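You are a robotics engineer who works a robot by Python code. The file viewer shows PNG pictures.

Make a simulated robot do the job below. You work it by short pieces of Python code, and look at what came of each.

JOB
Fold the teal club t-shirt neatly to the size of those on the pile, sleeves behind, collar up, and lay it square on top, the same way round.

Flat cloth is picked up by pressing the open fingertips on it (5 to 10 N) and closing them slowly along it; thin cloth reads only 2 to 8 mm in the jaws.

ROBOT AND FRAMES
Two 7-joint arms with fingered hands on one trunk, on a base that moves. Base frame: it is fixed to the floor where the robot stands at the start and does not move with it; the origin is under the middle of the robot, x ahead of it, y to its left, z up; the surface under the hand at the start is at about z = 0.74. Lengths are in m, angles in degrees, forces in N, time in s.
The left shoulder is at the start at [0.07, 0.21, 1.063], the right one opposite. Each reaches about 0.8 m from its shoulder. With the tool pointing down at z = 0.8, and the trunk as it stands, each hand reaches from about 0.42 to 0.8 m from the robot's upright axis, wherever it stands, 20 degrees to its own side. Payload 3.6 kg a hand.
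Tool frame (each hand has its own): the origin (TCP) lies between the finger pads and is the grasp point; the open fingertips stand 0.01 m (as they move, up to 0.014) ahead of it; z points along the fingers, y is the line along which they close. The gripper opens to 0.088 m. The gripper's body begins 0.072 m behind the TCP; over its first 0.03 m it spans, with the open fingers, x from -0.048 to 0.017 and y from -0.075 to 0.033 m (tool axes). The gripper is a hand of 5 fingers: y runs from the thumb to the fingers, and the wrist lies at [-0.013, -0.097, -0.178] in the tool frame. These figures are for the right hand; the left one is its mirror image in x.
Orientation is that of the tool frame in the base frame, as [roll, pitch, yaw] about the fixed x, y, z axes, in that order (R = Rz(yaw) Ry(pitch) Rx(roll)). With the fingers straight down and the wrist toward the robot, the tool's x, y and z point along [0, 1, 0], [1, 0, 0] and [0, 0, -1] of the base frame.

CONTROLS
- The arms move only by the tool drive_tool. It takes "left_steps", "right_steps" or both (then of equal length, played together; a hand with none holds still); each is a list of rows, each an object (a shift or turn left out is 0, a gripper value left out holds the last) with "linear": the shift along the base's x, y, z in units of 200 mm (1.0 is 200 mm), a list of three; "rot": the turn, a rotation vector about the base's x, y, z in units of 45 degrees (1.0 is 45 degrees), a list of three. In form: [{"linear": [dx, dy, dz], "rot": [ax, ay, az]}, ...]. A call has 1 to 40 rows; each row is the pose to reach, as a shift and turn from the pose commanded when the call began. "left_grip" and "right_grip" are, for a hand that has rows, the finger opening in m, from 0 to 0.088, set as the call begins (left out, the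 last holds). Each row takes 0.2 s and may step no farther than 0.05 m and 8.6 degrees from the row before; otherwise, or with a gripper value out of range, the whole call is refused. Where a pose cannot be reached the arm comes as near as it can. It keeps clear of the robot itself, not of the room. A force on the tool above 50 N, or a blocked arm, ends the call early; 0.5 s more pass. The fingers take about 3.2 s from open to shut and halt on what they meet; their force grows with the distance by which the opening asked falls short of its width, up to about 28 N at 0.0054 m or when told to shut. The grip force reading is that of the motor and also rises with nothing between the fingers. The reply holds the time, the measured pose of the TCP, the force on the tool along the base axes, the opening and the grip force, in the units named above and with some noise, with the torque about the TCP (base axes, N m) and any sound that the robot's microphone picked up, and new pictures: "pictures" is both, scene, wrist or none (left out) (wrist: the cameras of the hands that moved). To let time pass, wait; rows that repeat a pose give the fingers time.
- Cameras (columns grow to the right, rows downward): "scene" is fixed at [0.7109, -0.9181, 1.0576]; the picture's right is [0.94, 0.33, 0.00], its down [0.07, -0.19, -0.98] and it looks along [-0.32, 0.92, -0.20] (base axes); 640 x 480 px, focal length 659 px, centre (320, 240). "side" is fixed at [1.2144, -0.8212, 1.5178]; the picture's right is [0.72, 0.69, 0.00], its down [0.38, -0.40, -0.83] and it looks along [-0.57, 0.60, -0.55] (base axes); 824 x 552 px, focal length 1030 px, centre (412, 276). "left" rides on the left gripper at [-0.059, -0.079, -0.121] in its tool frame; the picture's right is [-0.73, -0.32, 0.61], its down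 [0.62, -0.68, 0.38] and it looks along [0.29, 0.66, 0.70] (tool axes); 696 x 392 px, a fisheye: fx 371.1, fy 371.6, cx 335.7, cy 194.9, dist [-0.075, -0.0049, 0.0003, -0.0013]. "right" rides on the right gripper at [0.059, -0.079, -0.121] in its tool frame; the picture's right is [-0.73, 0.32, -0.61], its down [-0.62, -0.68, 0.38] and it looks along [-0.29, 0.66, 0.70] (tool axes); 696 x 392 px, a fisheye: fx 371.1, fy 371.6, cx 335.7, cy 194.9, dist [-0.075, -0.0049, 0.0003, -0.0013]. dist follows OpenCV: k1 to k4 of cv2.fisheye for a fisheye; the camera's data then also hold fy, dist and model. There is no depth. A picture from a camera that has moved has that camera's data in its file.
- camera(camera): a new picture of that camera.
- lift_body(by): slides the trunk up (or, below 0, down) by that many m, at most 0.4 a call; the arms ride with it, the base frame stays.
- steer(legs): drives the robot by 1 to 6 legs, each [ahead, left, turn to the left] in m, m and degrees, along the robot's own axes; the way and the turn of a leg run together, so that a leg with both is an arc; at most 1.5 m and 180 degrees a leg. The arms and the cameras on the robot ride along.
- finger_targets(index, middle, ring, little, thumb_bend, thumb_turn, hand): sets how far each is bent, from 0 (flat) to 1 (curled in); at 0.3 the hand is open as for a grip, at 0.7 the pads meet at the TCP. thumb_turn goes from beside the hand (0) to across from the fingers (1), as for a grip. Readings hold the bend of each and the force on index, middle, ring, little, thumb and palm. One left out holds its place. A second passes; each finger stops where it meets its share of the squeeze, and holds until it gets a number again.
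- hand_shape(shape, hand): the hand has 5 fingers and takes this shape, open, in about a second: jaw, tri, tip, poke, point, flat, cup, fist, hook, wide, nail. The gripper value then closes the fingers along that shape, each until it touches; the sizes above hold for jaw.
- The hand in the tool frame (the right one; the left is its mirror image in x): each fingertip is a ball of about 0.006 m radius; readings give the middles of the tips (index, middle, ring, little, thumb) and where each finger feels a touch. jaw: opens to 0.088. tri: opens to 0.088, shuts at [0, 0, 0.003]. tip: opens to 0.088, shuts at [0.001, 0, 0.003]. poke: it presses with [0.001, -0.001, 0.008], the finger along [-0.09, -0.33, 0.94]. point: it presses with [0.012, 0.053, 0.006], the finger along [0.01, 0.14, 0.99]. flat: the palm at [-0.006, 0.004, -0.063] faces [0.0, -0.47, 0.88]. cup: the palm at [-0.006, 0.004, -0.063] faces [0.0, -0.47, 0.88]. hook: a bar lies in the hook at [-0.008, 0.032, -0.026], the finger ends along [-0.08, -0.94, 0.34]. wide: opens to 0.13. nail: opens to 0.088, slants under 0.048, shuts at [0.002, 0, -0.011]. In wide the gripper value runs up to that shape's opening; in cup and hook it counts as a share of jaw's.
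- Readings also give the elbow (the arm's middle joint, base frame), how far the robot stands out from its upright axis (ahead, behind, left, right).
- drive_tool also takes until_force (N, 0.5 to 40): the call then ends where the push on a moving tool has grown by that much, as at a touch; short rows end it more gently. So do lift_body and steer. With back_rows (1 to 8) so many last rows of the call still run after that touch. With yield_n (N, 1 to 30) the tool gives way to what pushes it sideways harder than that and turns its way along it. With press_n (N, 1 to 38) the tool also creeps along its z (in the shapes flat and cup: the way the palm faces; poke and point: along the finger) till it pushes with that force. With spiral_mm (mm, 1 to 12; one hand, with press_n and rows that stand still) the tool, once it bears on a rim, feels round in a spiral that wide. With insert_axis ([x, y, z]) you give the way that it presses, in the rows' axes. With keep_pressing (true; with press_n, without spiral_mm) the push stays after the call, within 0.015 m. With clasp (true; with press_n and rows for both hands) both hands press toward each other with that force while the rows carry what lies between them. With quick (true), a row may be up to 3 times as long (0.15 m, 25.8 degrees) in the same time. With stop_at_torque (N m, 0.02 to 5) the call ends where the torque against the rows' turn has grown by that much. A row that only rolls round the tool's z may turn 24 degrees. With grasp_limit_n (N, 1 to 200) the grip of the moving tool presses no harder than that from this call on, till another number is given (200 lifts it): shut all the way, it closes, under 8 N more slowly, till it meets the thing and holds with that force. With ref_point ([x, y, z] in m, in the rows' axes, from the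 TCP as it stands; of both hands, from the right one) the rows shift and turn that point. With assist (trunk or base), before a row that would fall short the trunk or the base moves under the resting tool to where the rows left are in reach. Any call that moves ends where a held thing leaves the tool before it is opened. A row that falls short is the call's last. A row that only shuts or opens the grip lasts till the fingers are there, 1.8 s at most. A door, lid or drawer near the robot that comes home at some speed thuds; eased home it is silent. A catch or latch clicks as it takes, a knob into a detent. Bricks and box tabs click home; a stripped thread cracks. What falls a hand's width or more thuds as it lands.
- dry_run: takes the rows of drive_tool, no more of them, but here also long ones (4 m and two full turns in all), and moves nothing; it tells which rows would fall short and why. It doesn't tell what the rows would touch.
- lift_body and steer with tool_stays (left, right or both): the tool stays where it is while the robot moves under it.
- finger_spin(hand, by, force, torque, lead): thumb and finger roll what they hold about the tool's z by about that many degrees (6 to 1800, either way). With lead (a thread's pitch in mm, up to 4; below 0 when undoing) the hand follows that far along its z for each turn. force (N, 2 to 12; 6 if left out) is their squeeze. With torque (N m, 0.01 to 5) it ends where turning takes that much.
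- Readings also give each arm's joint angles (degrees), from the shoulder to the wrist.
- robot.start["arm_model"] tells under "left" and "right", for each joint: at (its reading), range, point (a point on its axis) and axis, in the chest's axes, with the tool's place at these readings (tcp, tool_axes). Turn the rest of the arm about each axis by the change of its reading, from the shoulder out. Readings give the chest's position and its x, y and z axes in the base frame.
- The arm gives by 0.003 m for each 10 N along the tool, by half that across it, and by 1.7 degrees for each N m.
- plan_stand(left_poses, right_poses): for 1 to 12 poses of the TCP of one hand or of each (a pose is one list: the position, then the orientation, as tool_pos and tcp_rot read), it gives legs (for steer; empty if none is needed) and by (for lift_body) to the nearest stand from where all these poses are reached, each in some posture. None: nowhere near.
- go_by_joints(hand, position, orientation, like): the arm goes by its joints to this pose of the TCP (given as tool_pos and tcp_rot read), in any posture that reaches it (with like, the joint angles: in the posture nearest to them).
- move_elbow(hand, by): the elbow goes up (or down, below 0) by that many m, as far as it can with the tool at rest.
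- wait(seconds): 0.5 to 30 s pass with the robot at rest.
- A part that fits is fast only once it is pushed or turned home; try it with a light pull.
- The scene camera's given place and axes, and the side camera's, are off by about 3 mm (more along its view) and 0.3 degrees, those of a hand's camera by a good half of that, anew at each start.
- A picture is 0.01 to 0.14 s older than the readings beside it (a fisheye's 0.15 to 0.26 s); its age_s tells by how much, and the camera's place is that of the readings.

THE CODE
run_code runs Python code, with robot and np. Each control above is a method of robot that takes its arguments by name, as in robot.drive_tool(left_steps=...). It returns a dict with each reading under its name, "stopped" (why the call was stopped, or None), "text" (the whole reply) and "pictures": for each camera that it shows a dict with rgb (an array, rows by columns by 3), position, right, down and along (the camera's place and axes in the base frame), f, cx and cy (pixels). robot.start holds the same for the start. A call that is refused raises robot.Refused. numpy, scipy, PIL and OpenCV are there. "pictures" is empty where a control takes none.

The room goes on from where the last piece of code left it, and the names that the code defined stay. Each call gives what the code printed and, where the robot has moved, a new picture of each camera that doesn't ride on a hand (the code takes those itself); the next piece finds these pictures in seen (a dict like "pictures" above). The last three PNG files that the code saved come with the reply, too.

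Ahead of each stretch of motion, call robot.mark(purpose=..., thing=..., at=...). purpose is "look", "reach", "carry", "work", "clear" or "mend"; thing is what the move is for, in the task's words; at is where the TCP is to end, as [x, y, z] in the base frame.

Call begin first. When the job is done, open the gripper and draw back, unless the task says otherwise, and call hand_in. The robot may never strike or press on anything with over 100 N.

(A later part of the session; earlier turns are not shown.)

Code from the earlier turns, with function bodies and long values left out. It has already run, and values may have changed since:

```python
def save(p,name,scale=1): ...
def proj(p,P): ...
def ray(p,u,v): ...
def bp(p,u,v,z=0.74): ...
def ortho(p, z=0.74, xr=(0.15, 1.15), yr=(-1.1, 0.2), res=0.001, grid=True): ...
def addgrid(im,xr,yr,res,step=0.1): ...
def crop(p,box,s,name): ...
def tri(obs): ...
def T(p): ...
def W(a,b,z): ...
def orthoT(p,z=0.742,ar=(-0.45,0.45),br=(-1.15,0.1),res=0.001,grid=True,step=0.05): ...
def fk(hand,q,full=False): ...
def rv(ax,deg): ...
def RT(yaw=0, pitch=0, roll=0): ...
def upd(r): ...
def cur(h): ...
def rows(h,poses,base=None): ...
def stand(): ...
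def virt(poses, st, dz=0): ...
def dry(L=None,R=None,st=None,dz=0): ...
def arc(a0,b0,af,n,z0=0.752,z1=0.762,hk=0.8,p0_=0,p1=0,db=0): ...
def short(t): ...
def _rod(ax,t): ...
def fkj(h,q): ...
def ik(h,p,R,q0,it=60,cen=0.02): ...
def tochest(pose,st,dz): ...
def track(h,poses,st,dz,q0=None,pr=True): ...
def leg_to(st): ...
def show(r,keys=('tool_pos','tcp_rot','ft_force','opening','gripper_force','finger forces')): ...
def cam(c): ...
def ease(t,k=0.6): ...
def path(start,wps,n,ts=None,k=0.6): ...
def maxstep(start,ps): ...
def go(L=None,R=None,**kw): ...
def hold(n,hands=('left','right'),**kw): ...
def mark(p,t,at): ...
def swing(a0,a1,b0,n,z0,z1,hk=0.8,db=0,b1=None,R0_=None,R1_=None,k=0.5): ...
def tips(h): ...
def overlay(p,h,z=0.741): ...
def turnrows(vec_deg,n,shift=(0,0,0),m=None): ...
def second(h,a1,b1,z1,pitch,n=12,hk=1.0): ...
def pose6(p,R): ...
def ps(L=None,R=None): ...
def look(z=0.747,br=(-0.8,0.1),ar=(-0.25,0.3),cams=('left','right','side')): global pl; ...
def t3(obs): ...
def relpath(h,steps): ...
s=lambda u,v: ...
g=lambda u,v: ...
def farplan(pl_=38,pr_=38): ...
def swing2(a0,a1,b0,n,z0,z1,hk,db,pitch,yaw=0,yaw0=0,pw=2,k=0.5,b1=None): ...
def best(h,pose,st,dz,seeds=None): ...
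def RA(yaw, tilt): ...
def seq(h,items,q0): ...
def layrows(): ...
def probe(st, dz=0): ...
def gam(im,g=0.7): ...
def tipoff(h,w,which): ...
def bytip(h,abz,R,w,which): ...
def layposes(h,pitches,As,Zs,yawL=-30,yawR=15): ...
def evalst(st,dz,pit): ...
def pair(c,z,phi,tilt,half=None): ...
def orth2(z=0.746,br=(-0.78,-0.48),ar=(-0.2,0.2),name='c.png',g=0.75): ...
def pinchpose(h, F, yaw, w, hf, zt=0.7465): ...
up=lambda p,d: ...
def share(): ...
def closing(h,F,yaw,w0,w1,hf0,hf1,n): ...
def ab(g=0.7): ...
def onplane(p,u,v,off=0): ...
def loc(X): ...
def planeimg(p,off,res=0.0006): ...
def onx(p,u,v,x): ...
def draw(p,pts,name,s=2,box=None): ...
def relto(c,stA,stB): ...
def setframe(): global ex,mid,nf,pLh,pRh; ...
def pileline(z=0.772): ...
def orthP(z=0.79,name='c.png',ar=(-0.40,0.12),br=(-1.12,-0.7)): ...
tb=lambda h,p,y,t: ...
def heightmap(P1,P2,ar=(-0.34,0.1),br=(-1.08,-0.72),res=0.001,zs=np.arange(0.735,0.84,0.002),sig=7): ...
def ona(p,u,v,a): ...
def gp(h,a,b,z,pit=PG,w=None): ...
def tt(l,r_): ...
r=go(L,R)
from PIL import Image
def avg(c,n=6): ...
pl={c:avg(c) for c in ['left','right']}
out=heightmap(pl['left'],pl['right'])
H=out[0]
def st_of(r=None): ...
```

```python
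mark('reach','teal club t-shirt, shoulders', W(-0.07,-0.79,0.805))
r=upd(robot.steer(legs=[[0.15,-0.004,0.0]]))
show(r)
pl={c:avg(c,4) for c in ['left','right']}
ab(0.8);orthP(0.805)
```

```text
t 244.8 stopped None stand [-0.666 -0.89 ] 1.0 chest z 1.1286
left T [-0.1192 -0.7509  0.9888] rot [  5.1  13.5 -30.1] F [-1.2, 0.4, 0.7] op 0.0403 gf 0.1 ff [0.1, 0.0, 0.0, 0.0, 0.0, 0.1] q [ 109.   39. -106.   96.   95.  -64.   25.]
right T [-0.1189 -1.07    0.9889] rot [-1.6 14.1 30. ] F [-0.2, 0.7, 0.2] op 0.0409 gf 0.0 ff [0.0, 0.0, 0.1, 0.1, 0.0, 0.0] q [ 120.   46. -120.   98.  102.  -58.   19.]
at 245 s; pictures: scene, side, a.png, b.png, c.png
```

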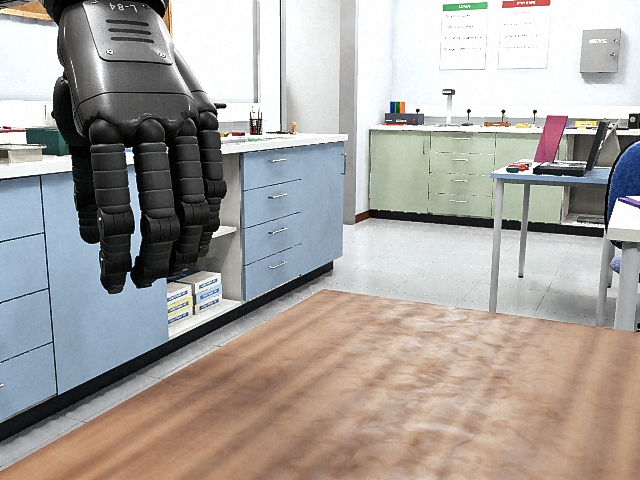

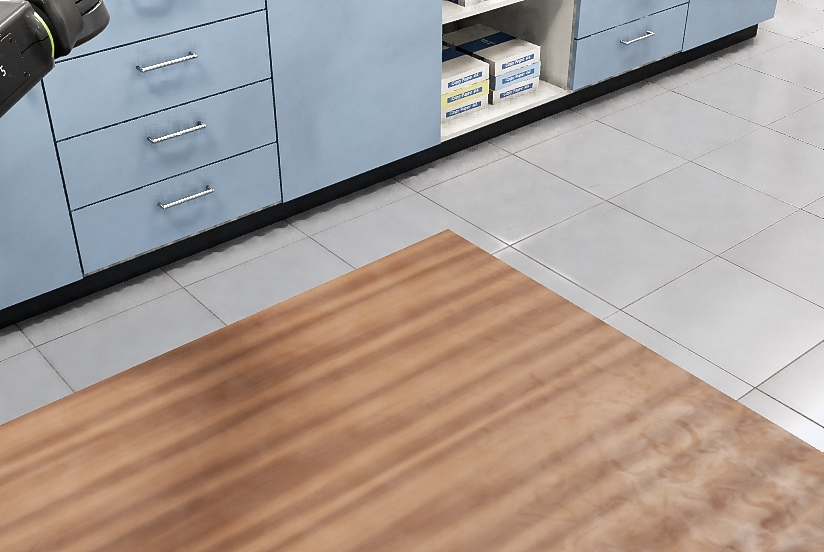

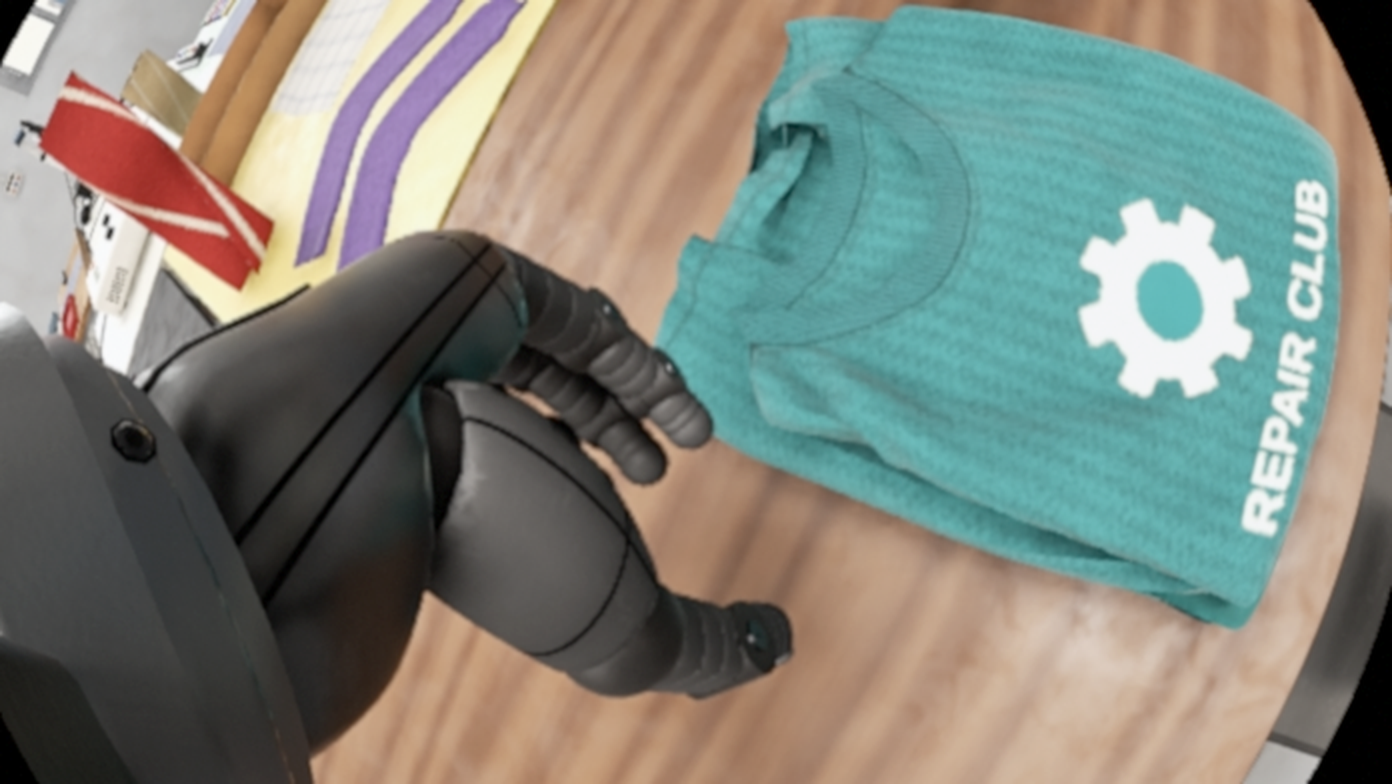

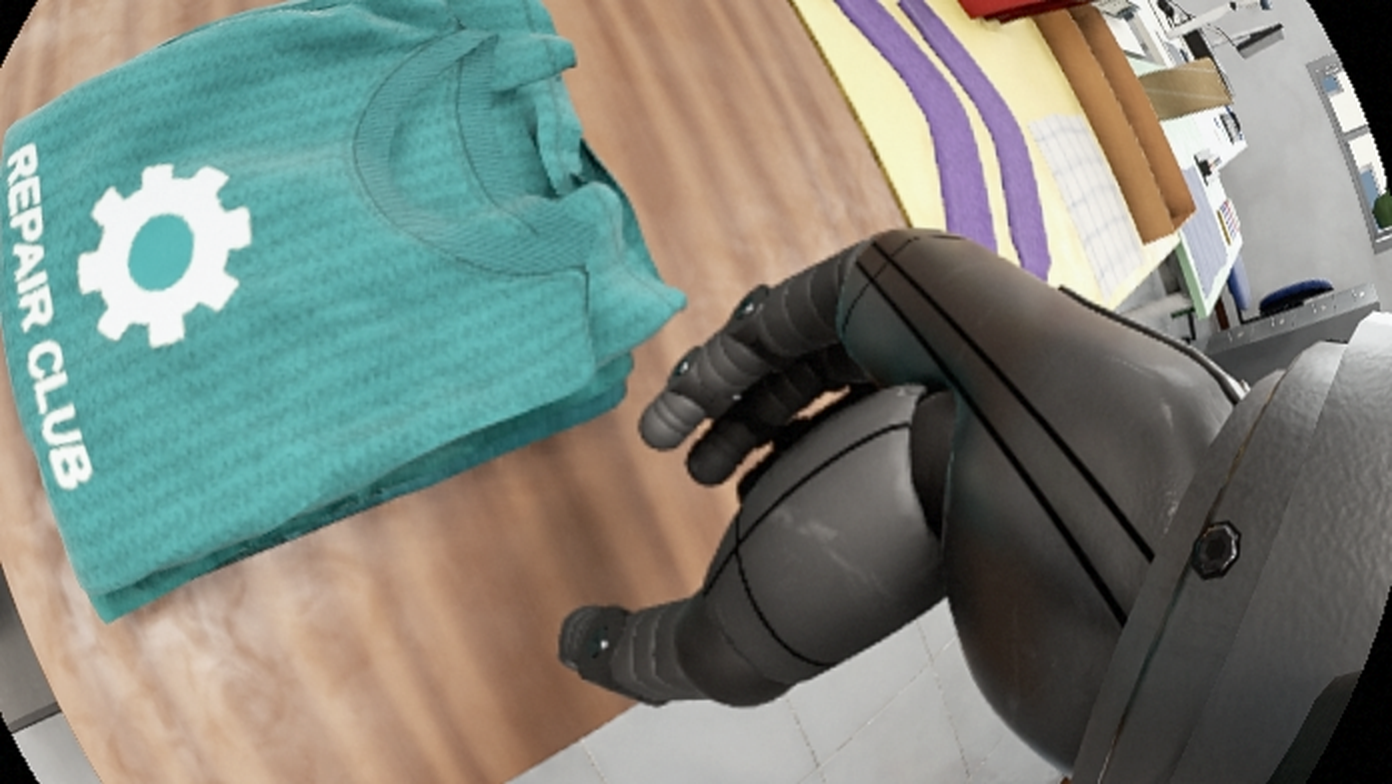

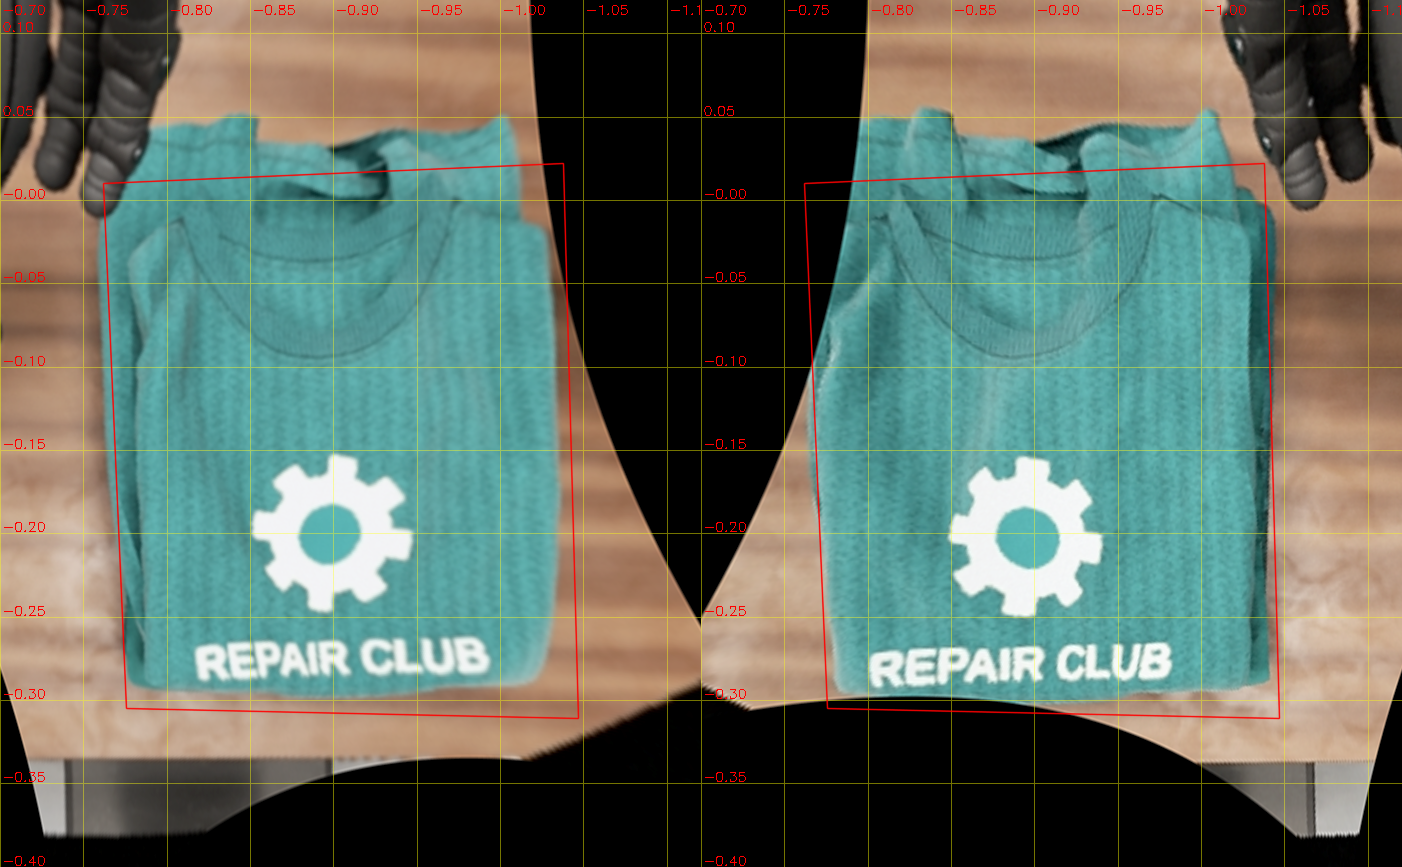

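```python
print('right shoulder',tt((903,10),(594,378)))
print('left collar/shoulder',tt((752,345),(465,28)))
print('right collar/shoulder',tt((848,70),(586,270)))
RLg=RT(-75,32);RRg=RT(75,32)
gL=bytip('left',(-0.085,-0.745,0.815),RLg,0.04,'thumb');gR=bytip('right',(-0.068,-1.06,0.815),RRg,0.04,'thumb')
print(gL if not isinstance(gL,tuple) else T(gL[0]), gR if not isinstance(gR,tuple) else T(gR[0]))
if not isinstance(gL,tuple): gL=(gL,RLg);gR=(gR,RRg)
L=path(cur('left'),[gL],13);R=path(cur('right'),[gR],13)
print(maxstep(cur('left'),L),maxstep(cur('right'),R))
print(short(dry(L,R)['text']))
print(short(dry(L+[(gL[0]+W(0.06,-0.03,0.0)-W(0,0,0),RLg)],R+[(gR[0]+W(0.06,0.03,0.0)-W(0,0,0),RRg)])['text']))
```

```text
right shoulder (array([-0.0163, -1.027 ,  0.8003]), array([0.0017, 0.0017]))
left collar/shoulder (array([-0.0075, -0.809 ,  0.8003]), array([0.0016, 0.0016]))
right collar/shoulder (array([ 0.0015, -0.9742,  0.8038]), array([0.0023, 0.0023]))
[-0.0795 -0.7654  0.8305] [-0.0625 -1.0396  0.8305]
(np.float64(0.0169), np.float64(6.5)) (np.float64(0.0176), np.float64(6.5))
every row is in reach
every row is in reach
at 245 s; pictures: scene, side
```

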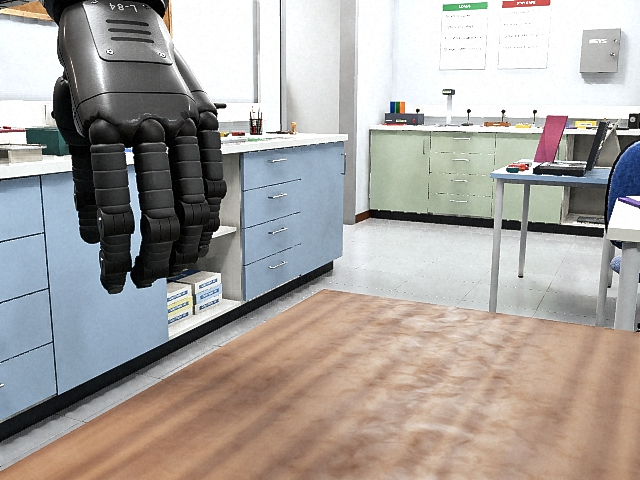

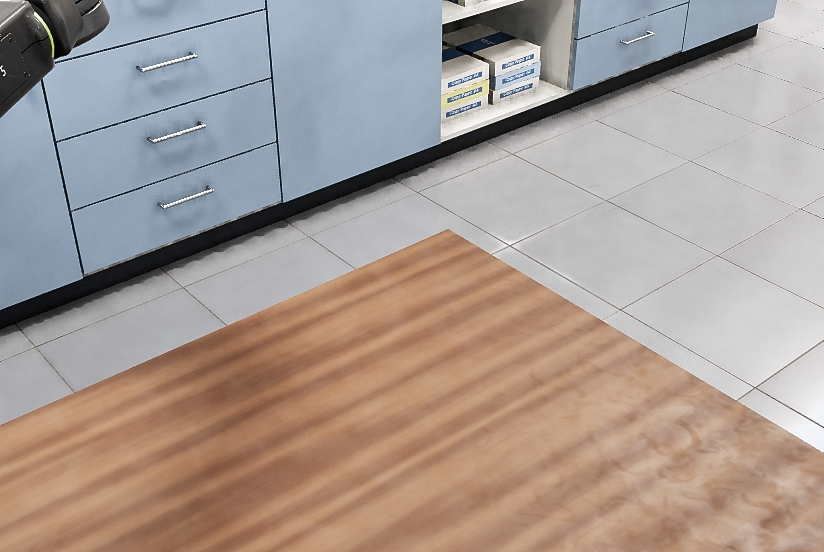

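```python
prevp=dict(pl)
r=go(L,R)
pl={c:avg(c,4) for c in ['left','right']}
ab(0.75)
print([T(p).round(3) for p in tips('left')]);print([T(p).round(3) for p in tips('right')])
for c in ['left','right']: print(T(np.array(pl[c]['position'])))
```

```text
t 247.8 stopped None stand [-0.666 -0.89 ] 1.0 chest z 1.1288
left T [-0.0812 -0.7649  0.8314] rot [-23.9 -24.8 -72.6] F [-0.1, -0.7, 0.9] op 0.0403 gf 0.1 ff [0.0, 0.0, 0.1, 0.0, 0.0, 0.0] q [ 56.  40. -69.  68. 139. -49. -86.]
right T [-0.0641 -1.0394  0.8311] rot [ 17.9 -29.7  72.6] F [-0.4, 0.0, -0.3] op 0.0409 gf 0.1 ff [0.1, 0.0, 0.1, 0.0, 0.1, 0.0] q [ 57.  42. -69.  63. 143. -53. -91.]
[array([-0.08 , -0.79 ,  0.843]), array([-0.066, -0.785,  0.842]), array([-0.052, -0.781,  0.846]), array([-0.041, -0.773,  0.854]), array([-0.087, -0.745,  0.814])]
[array([-0.063, -1.016,  0.843]), array([-0.05 , -1.019,  0.842]), array([-0.036, -1.024,  0.846]), array([-0.025, -1.031,  0.854]), array([-0.07 , -1.059,  0.815])]
[-0.172  -0.6536  0.8911]
[-0.1554 -1.1513  0.892 ]
at 248 s; pictures: scene, side, a.png, b.png
```

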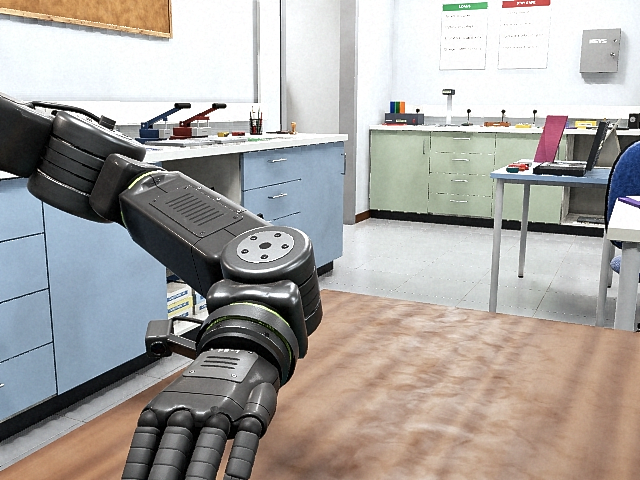

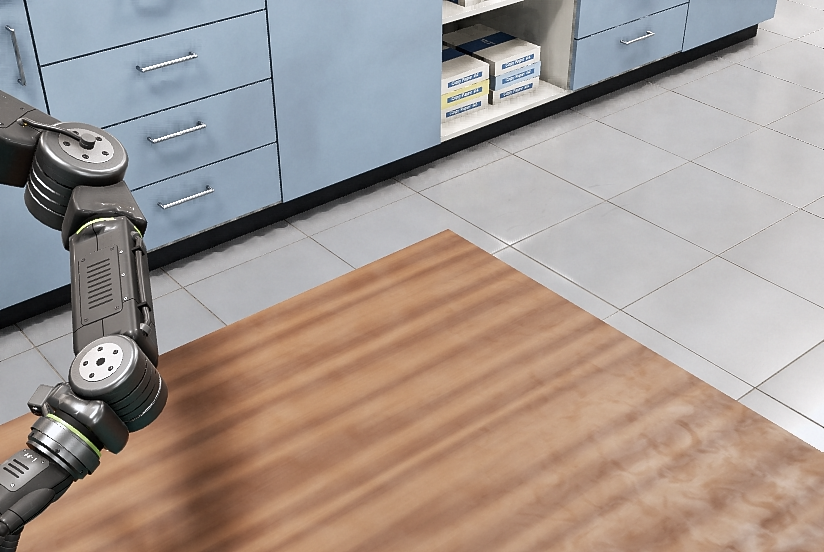

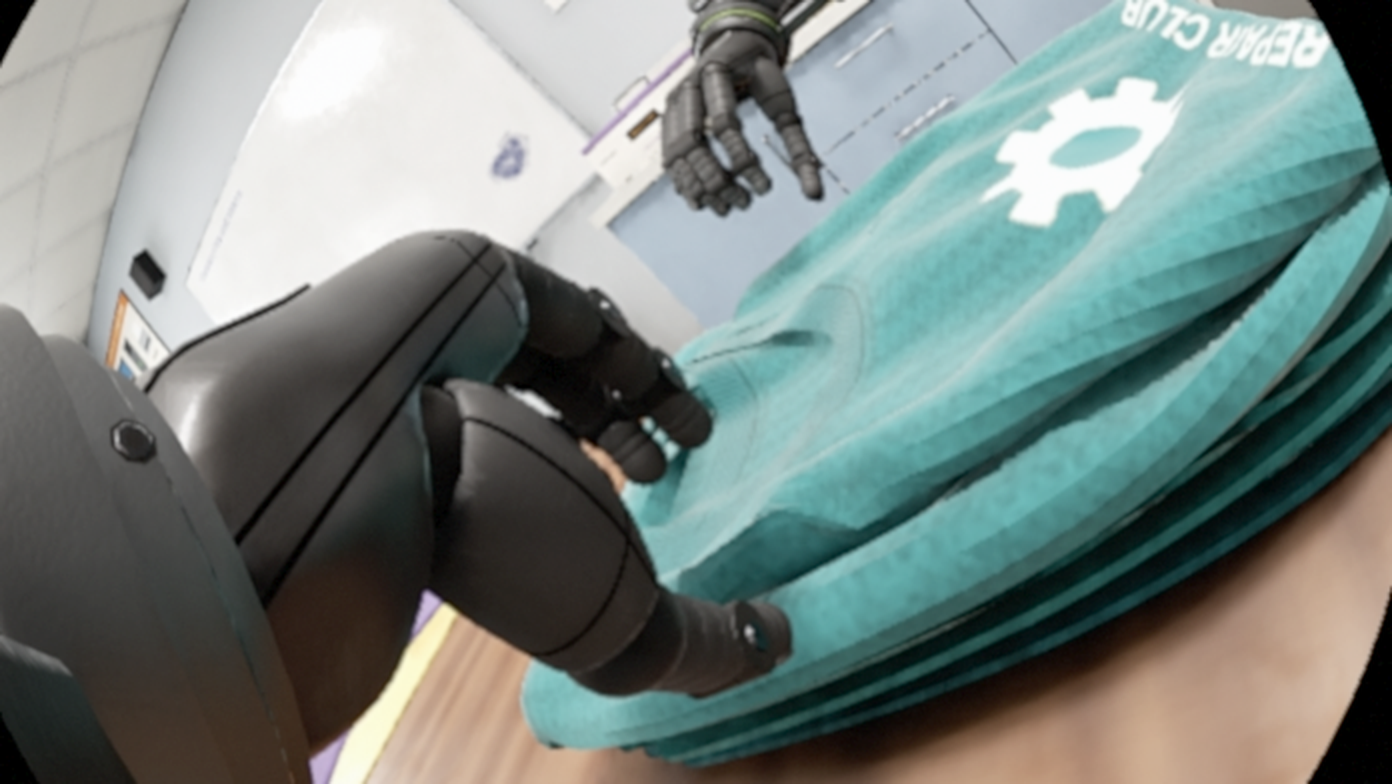

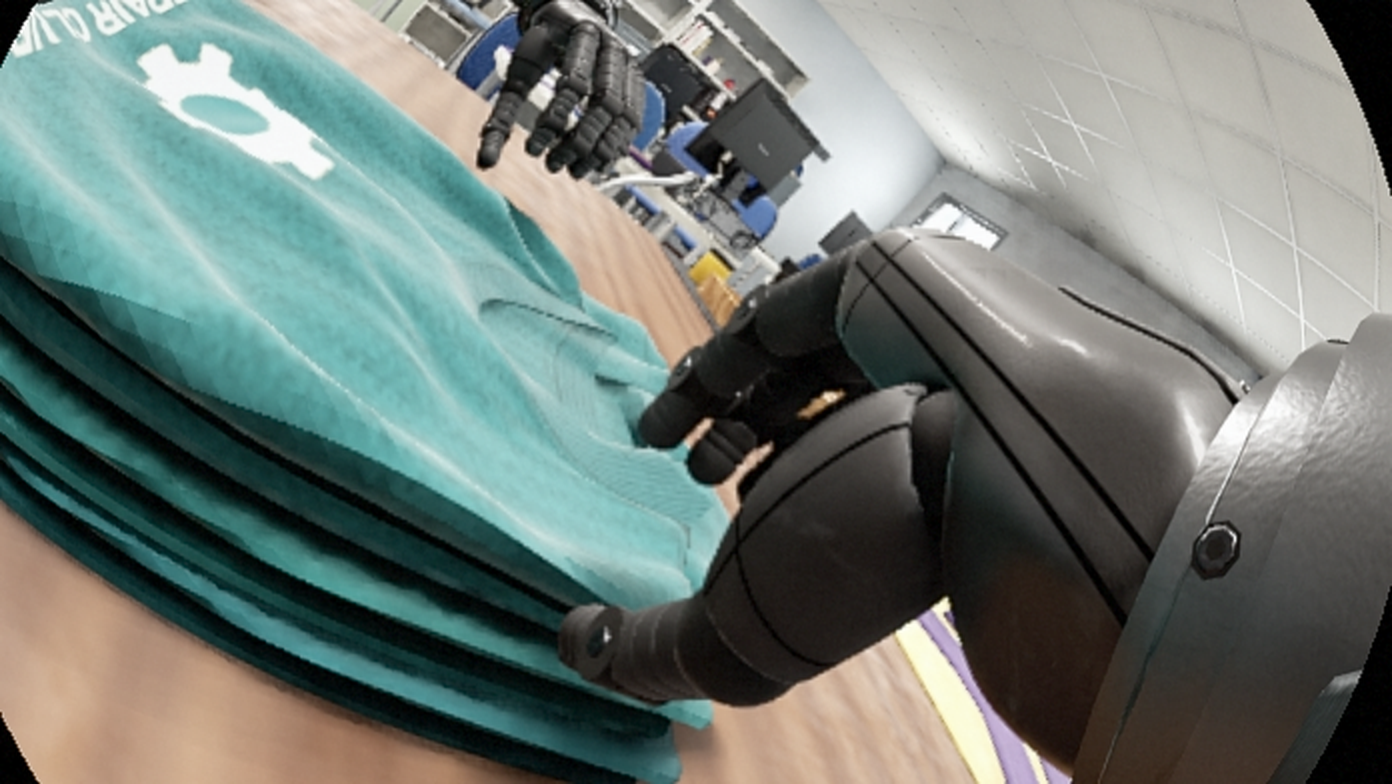

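```python
def onb(p,u,v,b):
    o=T(np.array(p['position']));q=T(bp(p,u/2,v/2,0.74));d=q-o
    return (o+d*(b-o[1])/d[1]).round(4)
print('right')
for nm,u,v,b in [('upper top',450,460,-1.015),('upper bulge',430,500,-1.028),('upper low',420,522,-1.024),('lower bulge',410,548,-1.02),('pile top edge',380,590,-1.04),('upper bulge2',540,565,-1.028),('upper low2',530,585,-1.024),('lower2',520,610,-1.02),('pile2',520,650,-1.04)]:
    print(nm,onb(pl['right'],u,v,b))
print('left')
for nm,u,v,b in [('ridge',775,510,-0.787),('upper low',860,530,-0.783),('gap',850,550,-0.785),('upper top',900,440,-0.795),('upper low',930,500,-0.783),('ledge',900,630,-0.762),('ledge low',900,650,-0.762),('corner',690,570,-0.777)]:
    print(nm,onb(pl['left'],u,v,b))
print('ridge tri',t3([(pl['left'],775/2,510/2),(prevp['left'],858/2,440/2)]))
print('ridge tri R',t3([(pl['left'],775/2,510/2),(pl['right'],505/2,198/2)]))
print('corner tri',t3([(pl['left'],690/2,570/2),(prevp['left'],768/2,422/2)]))
Image.fromarray(gam(pl['left']['rgb'],0.7)).crop((300,180,560,380)).resize((1300,1000),Image.BICUBIC).save('a.png')
Image.fromarray(gam(pl['right']['rgb'],0.6)).crop((120,190,380,390)).resize((1300,1000),Image.BICUBIC).save('b.png')
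```

```text
right
upper top [-0.0975 -1.015   0.8083]
upper bulge [-0.1005 -1.028   0.8048]
upper low [-0.0971 -1.024   0.7951]
lower bulge [-0.0928 -1.02    0.7834]
pile top edge [-0.1013 -1.04    0.7849]
upper bulge2 [-0.0684 -1.028   0.803 ]
upper low2 [-0.0633 -1.024   0.7931]
lower2 [-0.0567 -1.02    0.7806]
pile2 [-0.063  -1.04    0.7856]
left
ridge [-0.083  -0.787   0.8125]
upper low [-0.0984 -0.783   0.7983]
gap [-0.0914 -0.785   0.7929]
upper top [-0.1159 -0.795   0.8071]
upper low [-0.117  -0.783   0.7963]
ledge [-0.1002 -0.762   0.7826]
ledge low [-0.0962 -0.762   0.7762]
corner [-0.0593 -0.777   0.8148]
ridge tri (array([-0.0845, -0.7853,  0.8135]), array([0.0003, 0.0003]))
ridge tri R (array([-0.0785, -0.7896,  0.8139]), array([0.0041, 0.0041]))
corner tri (array([-0.0474, -0.7803,  0.8133]), array([0.0072, 0.0072]))
at 248 s; pictures: a.png, b.png
```

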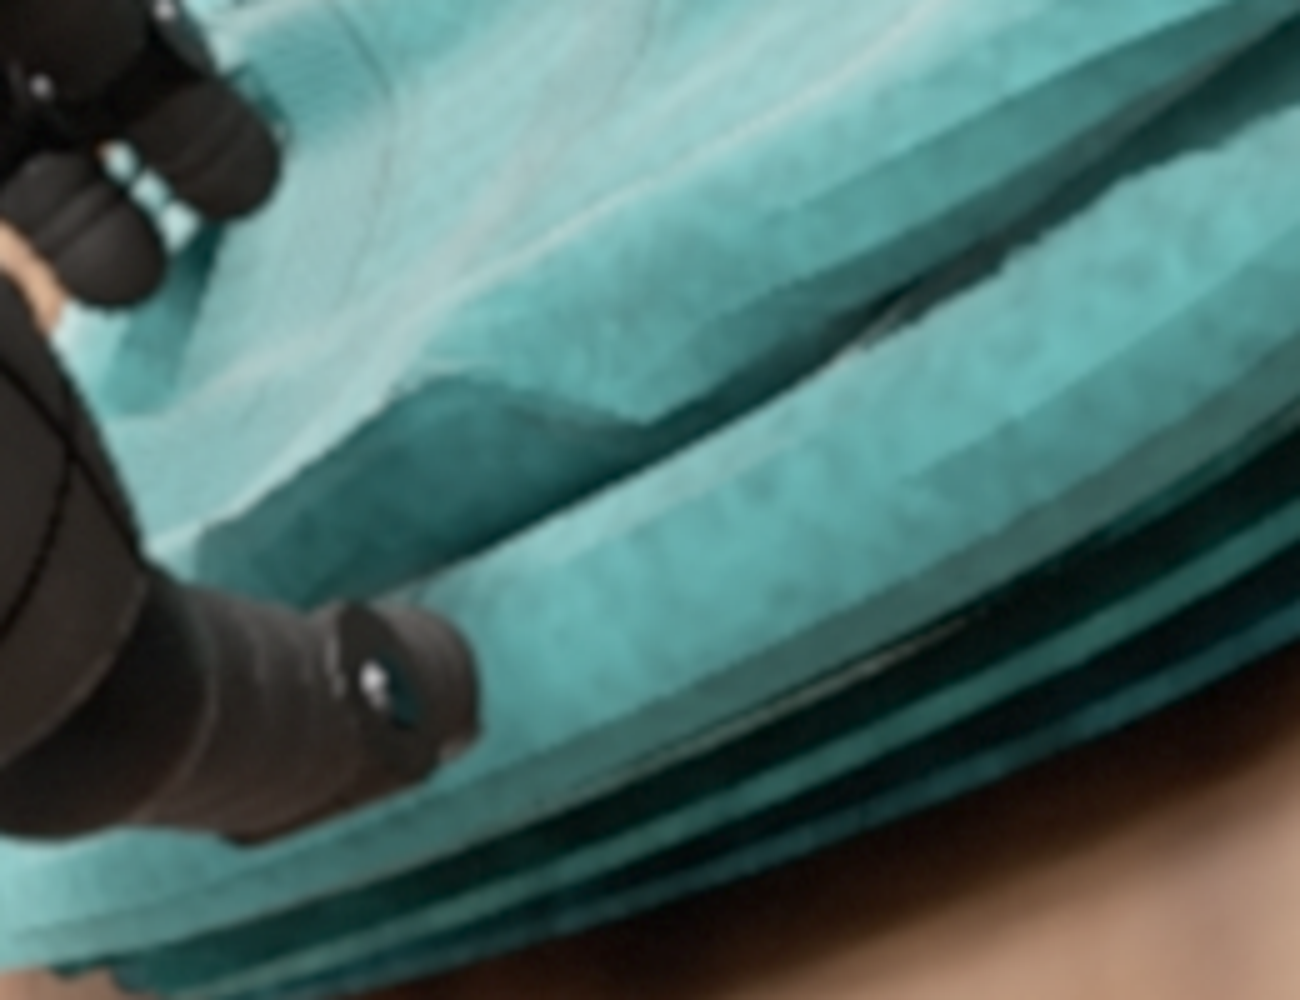

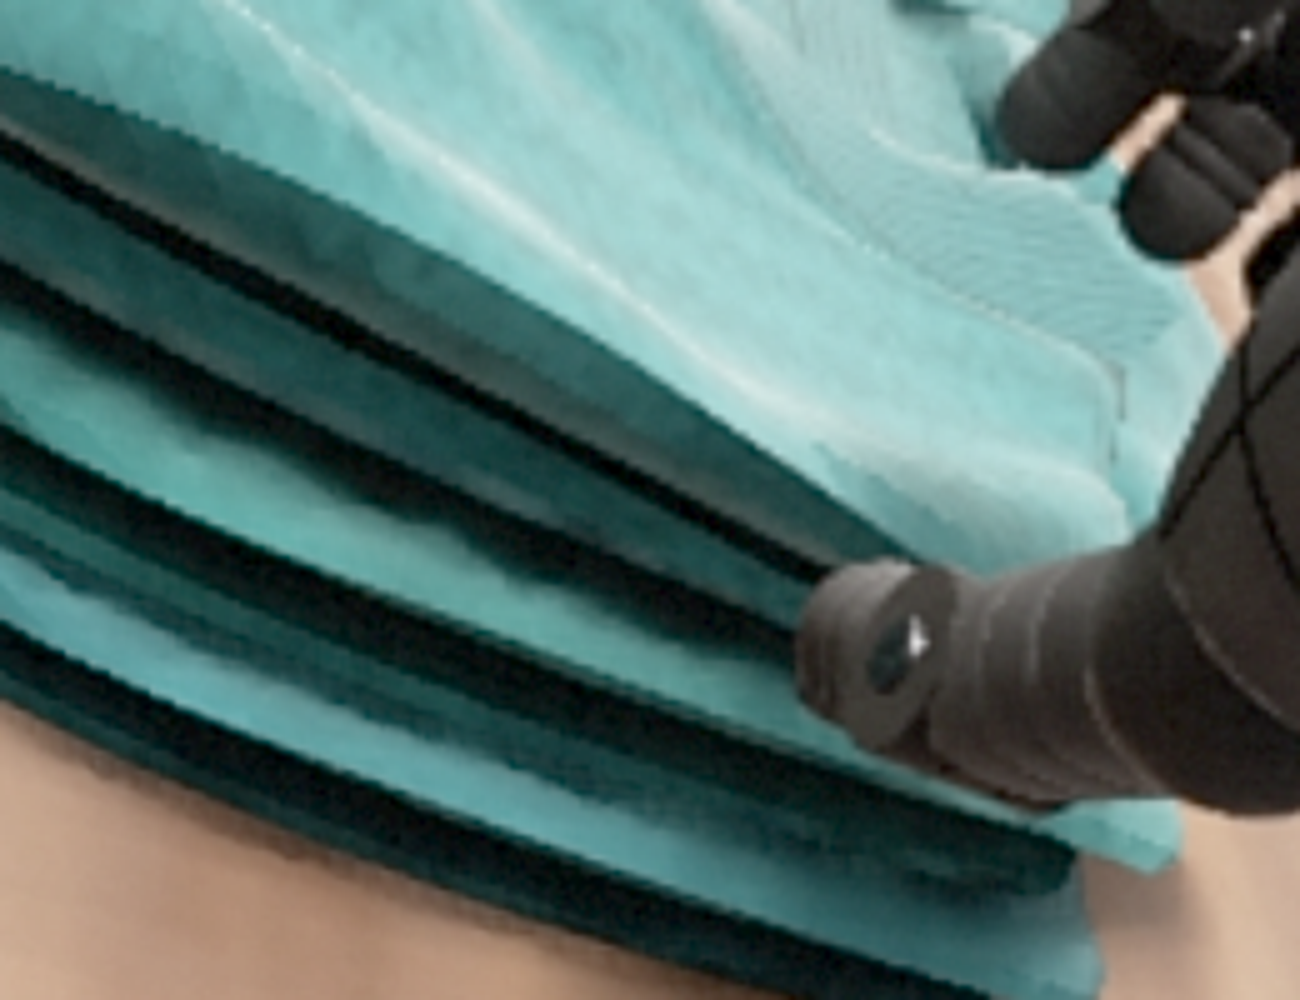

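```python
RLg=RT(-75,20);RRg=RT(75,20)
def bt(h,abz,Rm,w):
    g=bytip(h,abz,Rm,w,'thumb'); return g if isinstance(g,tuple) else (g,Rm)
gL=bt('left',(-0.086,-0.767,0.7965),RLg,0.036);gR=bt('right',(-0.068,-1.042,0.7925),RRg,0.036)
print(T(gL[0]),T(gR[0]))
L=path(cur('left'),[gL],6);R=path(cur('right'),[gR],6)
mark('reach','teal club t-shirt, shoulders', gL[0])
r=go(L,R,left_grip=0.036,right_grip=0.036)
pl={c:avg(c,3) for c in ['left','right']}
ab(0.75)
print([T(p).round(3) for p in tips('left')]);print([T(p).round(3) for p in tips('right')])
```

```text
[-0.0803 -0.7883  0.8066] [-0.0623 -1.0207  0.8026]
t 249.6 stopped None stand [-0.666 -0.89 ] 1.0 chest z 1.1288
left T [-0.0803 -0.7885  0.8063] rot [-15.1 -15.3 -74.3] F [0.0, 0.3, 0.3] op 0.036 gf 0.2 ff [0.0, 0.1, 0.0, 0.0, 0.0, 0.0] q [ 63.  36. -79.  69. 127. -45. -73.]
right T [-0.062  -1.0208  0.8027] rot [ 10.7 -18.5  74.4] F [-0.3, -0.2, 0.1] op 0.0337 gf 0.2 ff [0.0, 0.0, 0.1, 0.0, 0.1, 0.0] q [ 63.  39. -78.  64. 132. -48. -80.]
[array([-0.08 , -0.813,  0.81 ]), array([-0.066, -0.809,  0.812]), array([-0.052, -0.805,  0.815]), array([-0.04 , -0.8  ,  0.825]), array([-0.087, -0.766,  0.796])]
[array([-0.061, -0.996,  0.807]), array([-0.047, -1.   ,  0.807]), array([-0.033, -1.004,  0.811]), array([-0.023, -1.009,  0.82 ]), array([-0.067, -1.042,  0.792])]
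at 250 s; pictures: scene, side, a.png, b.png
```

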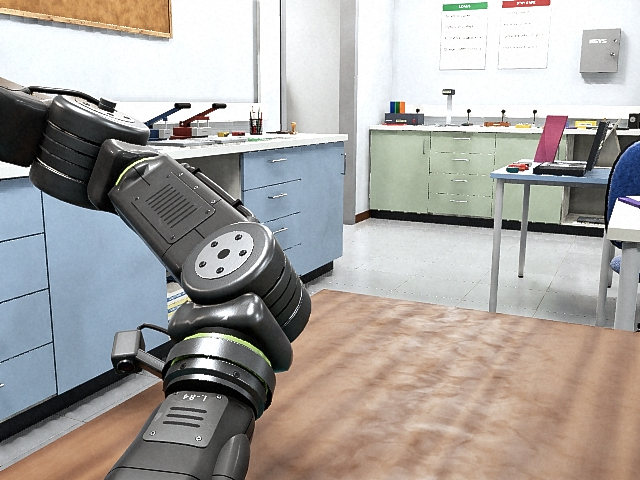

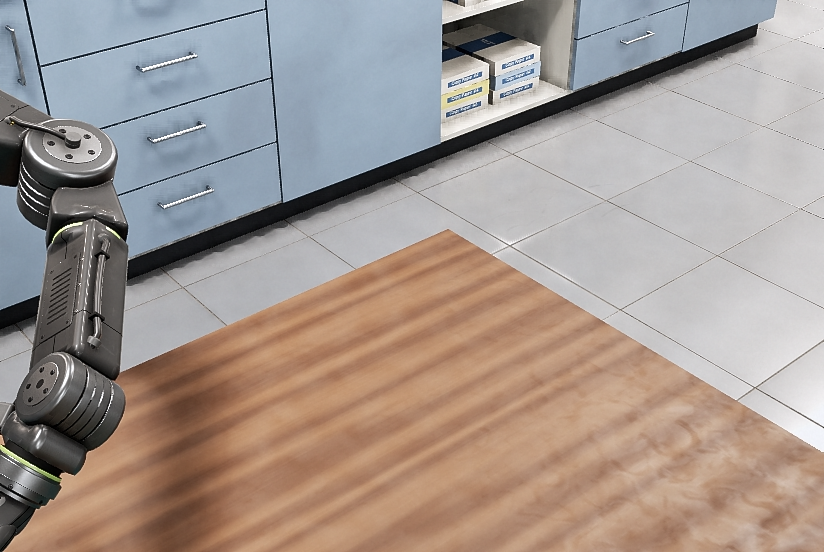

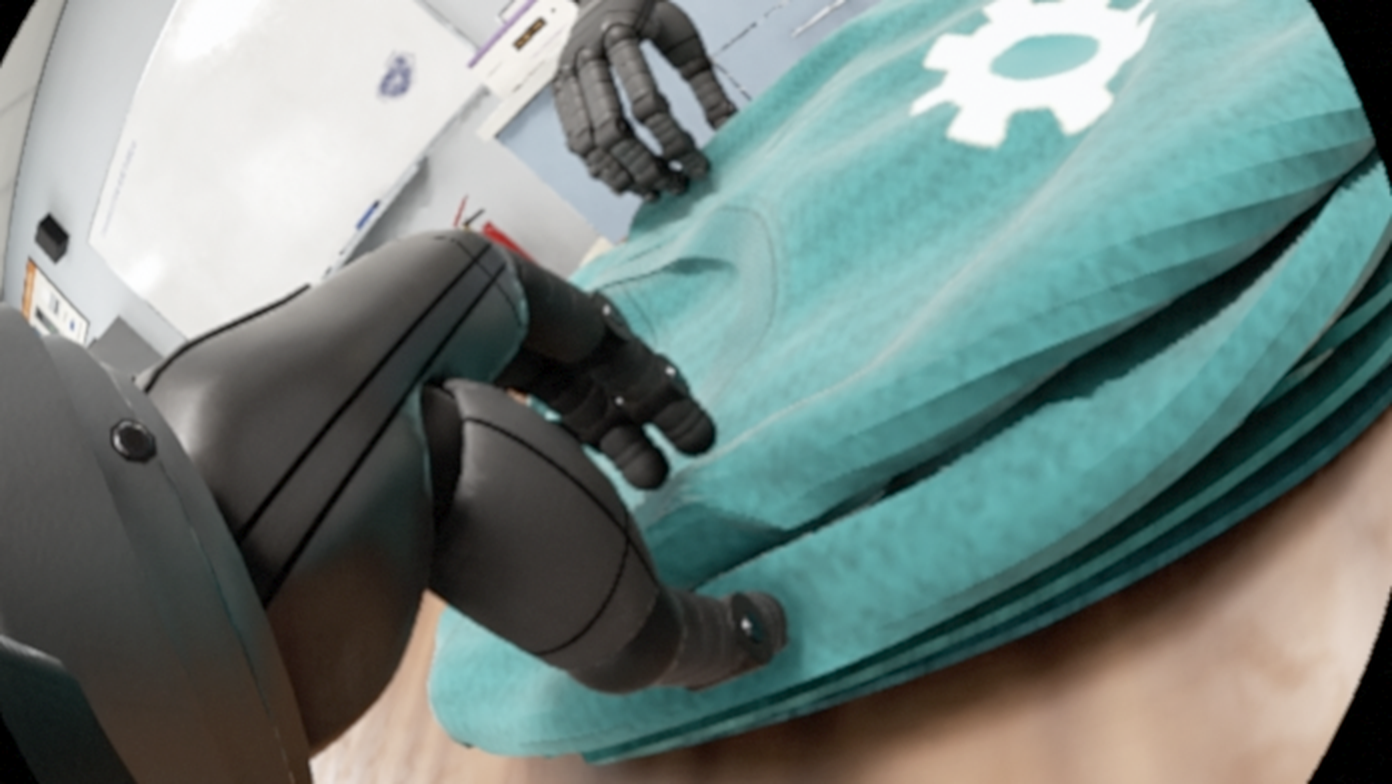

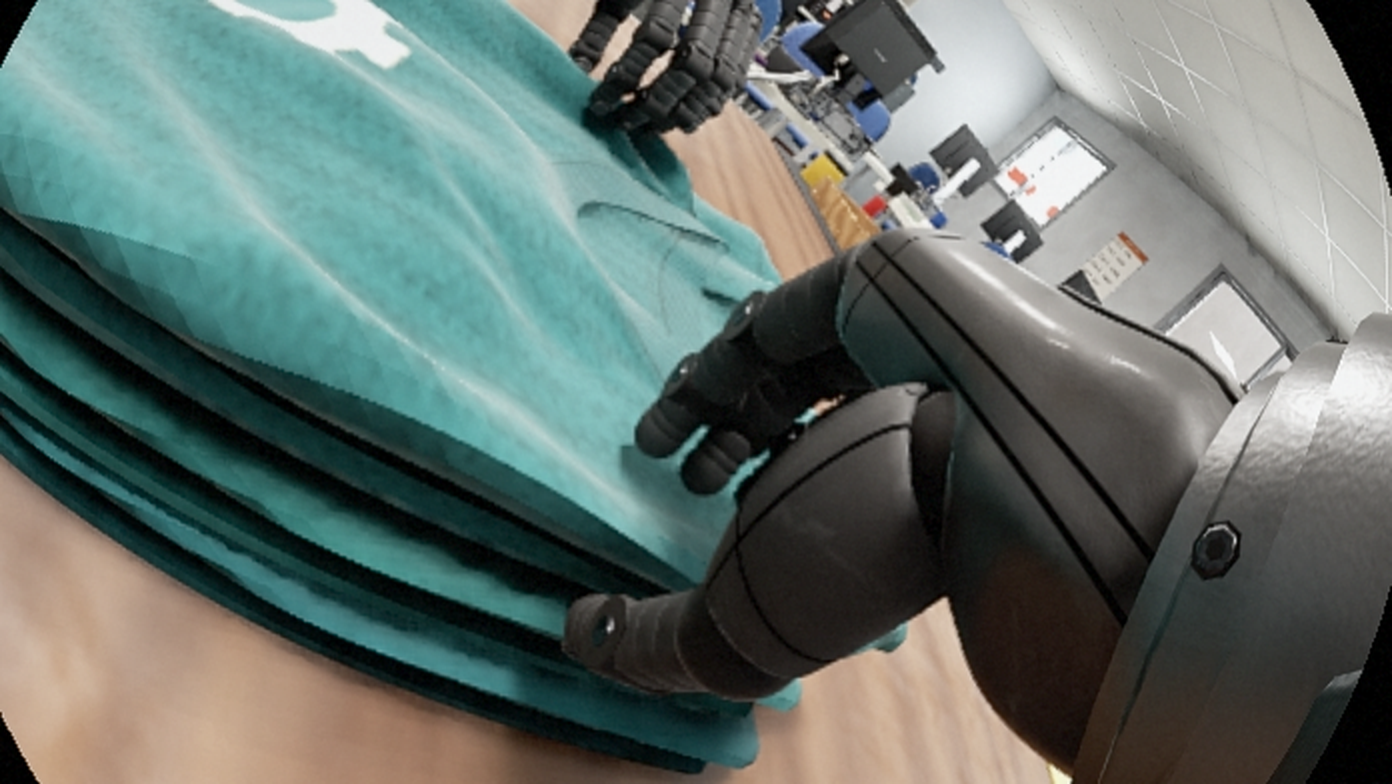

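```python
for c in ['left','right']: print(T(np.array(pl[c]['position'])))
for nm,u,v in [('bulge',560,515),('under',560,558),('lower',540,575),('lowerbottom',540,592)]:
    print(nm,[onb(pl['right'],u,v,b) for b in (-1.03,-1.02,-1.01)])
for b in (-1.03,-1.02,-1.01): print(b,'prev bulge z',0.803-0.722*(b+1.028),'prev under z',0.7931-0.777*(b+1.024))
for nm,u,v in [('ridge',690,502),('under',790,530),('gap',760,555)]:
    print(nm,[onb(pl['left'],u,v,b) for b in (-0.775,-0.785,-0.795)])
```

```text
[-0.1663 -0.6916  0.8924]
[-0.149  -1.1179  0.8898]
bulge [array([-0.0855, -1.03  ,  0.8045]), array([-0.0782, -1.02  ,  0.7948]), array([-0.071 , -1.01  ,  0.7851])]
under [array([-0.0773, -1.03  ,  0.7936]), array([-0.0691, -1.02  ,  0.7827]), array([-0.061 , -1.01  ,  0.7717])]
lower [array([-0.0769, -1.03  ,  0.7862]), array([-0.0687, -1.02  ,  0.7744]), array([-0.0605, -1.01  ,  0.7626])]
lowerbottom [array([-0.0732, -1.03  ,  0.7809]), array([-0.0645, -1.02  ,  0.7685]), array([-0.0559, -1.01  ,  0.7561])]
-1.03 prev bulge z 0.804444 prev under z 0.7977620000000001
-1.02 prev bulge z 0.797224 prev under z 0.789992
-1.01 prev bulge z 0.790004 prev under z 0.782222
ridge [array([-0.0957, -0.775 ,  0.824 ]), array([-0.0872, -0.785 ,  0.8158]), array([-0.0787, -0.795 ,  0.8075])]
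under [array([-0.1048, -0.775 ,  0.807 ]), array([-0.0974, -0.785 ,  0.7968]), array([-0.09  , -0.795 ,  0.7866])]
gap [array([-0.0958, -0.775 ,  0.8044]), array([-0.0873, -0.785 ,  0.7938]), array([-0.0789, -0.795 ,  0.7833])]
at 250 s; pictures: none, as the robot has not moved
```

```python
ss=[0.3,0.6,0.8,1,1,1,1,1,1]
L=relpath('left',[(0,-0.003*s,-0.004*s) for s in ss]);R=relpath('right',[(0,0.001*s,-0.004*s) for s in ss])
r=go(L,R,left_grip=0.0,right_grip=0.0)
pl={c:avg(c,3) for c in ['left','right']}
ab(0.75)
print([T(p).round(3) for p in tips('left')]);print([T(p).round(3) for p in tips('right')])
```

```text
t 251.9 stopped None stand [-0.666 -0.89 ] 1.0 chest z 1.1288
left T [-0.0802 -0.7913  0.8027] rot [-15.  -15.4 -74.4] F [-0.2, -0.5, 2.1] op 0.0 gf 20.0 ff [0.1, 0.1, 0.0, 0.1, 0.1, 0.0] q [ 63.  36. -79.  68. 127. -45. -74.]
right T [-0.0622 -1.0195  0.8003] rot [ 10.7 -18.8  74.5] F [0.6, 1.4, 3.1] op 0.0 gf 20.0 ff [0.0, 0.1, 0.1, 0.0, 0.1, 0.0] q [ 62.  39. -78.  63. 132. -48. -80.]
[array([-0.084, -0.797,  0.799]), array([-0.07 , -0.793,  0.8  ]), array([-0.056, -0.786,  0.802]), array([-0.048, -0.779,  0.812]), array([-0.082, -0.784,  0.796])]
[array([-0.066, -1.014,  0.797]), array([-0.049, -1.017,  0.798]), array([-0.04 , -1.026,  0.8  ]), array([-0.028, -1.032,  0.81 ]), array([-0.063, -1.026,  0.793])]
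at 252 s; pictures: scene, side, a.png, b.png
```

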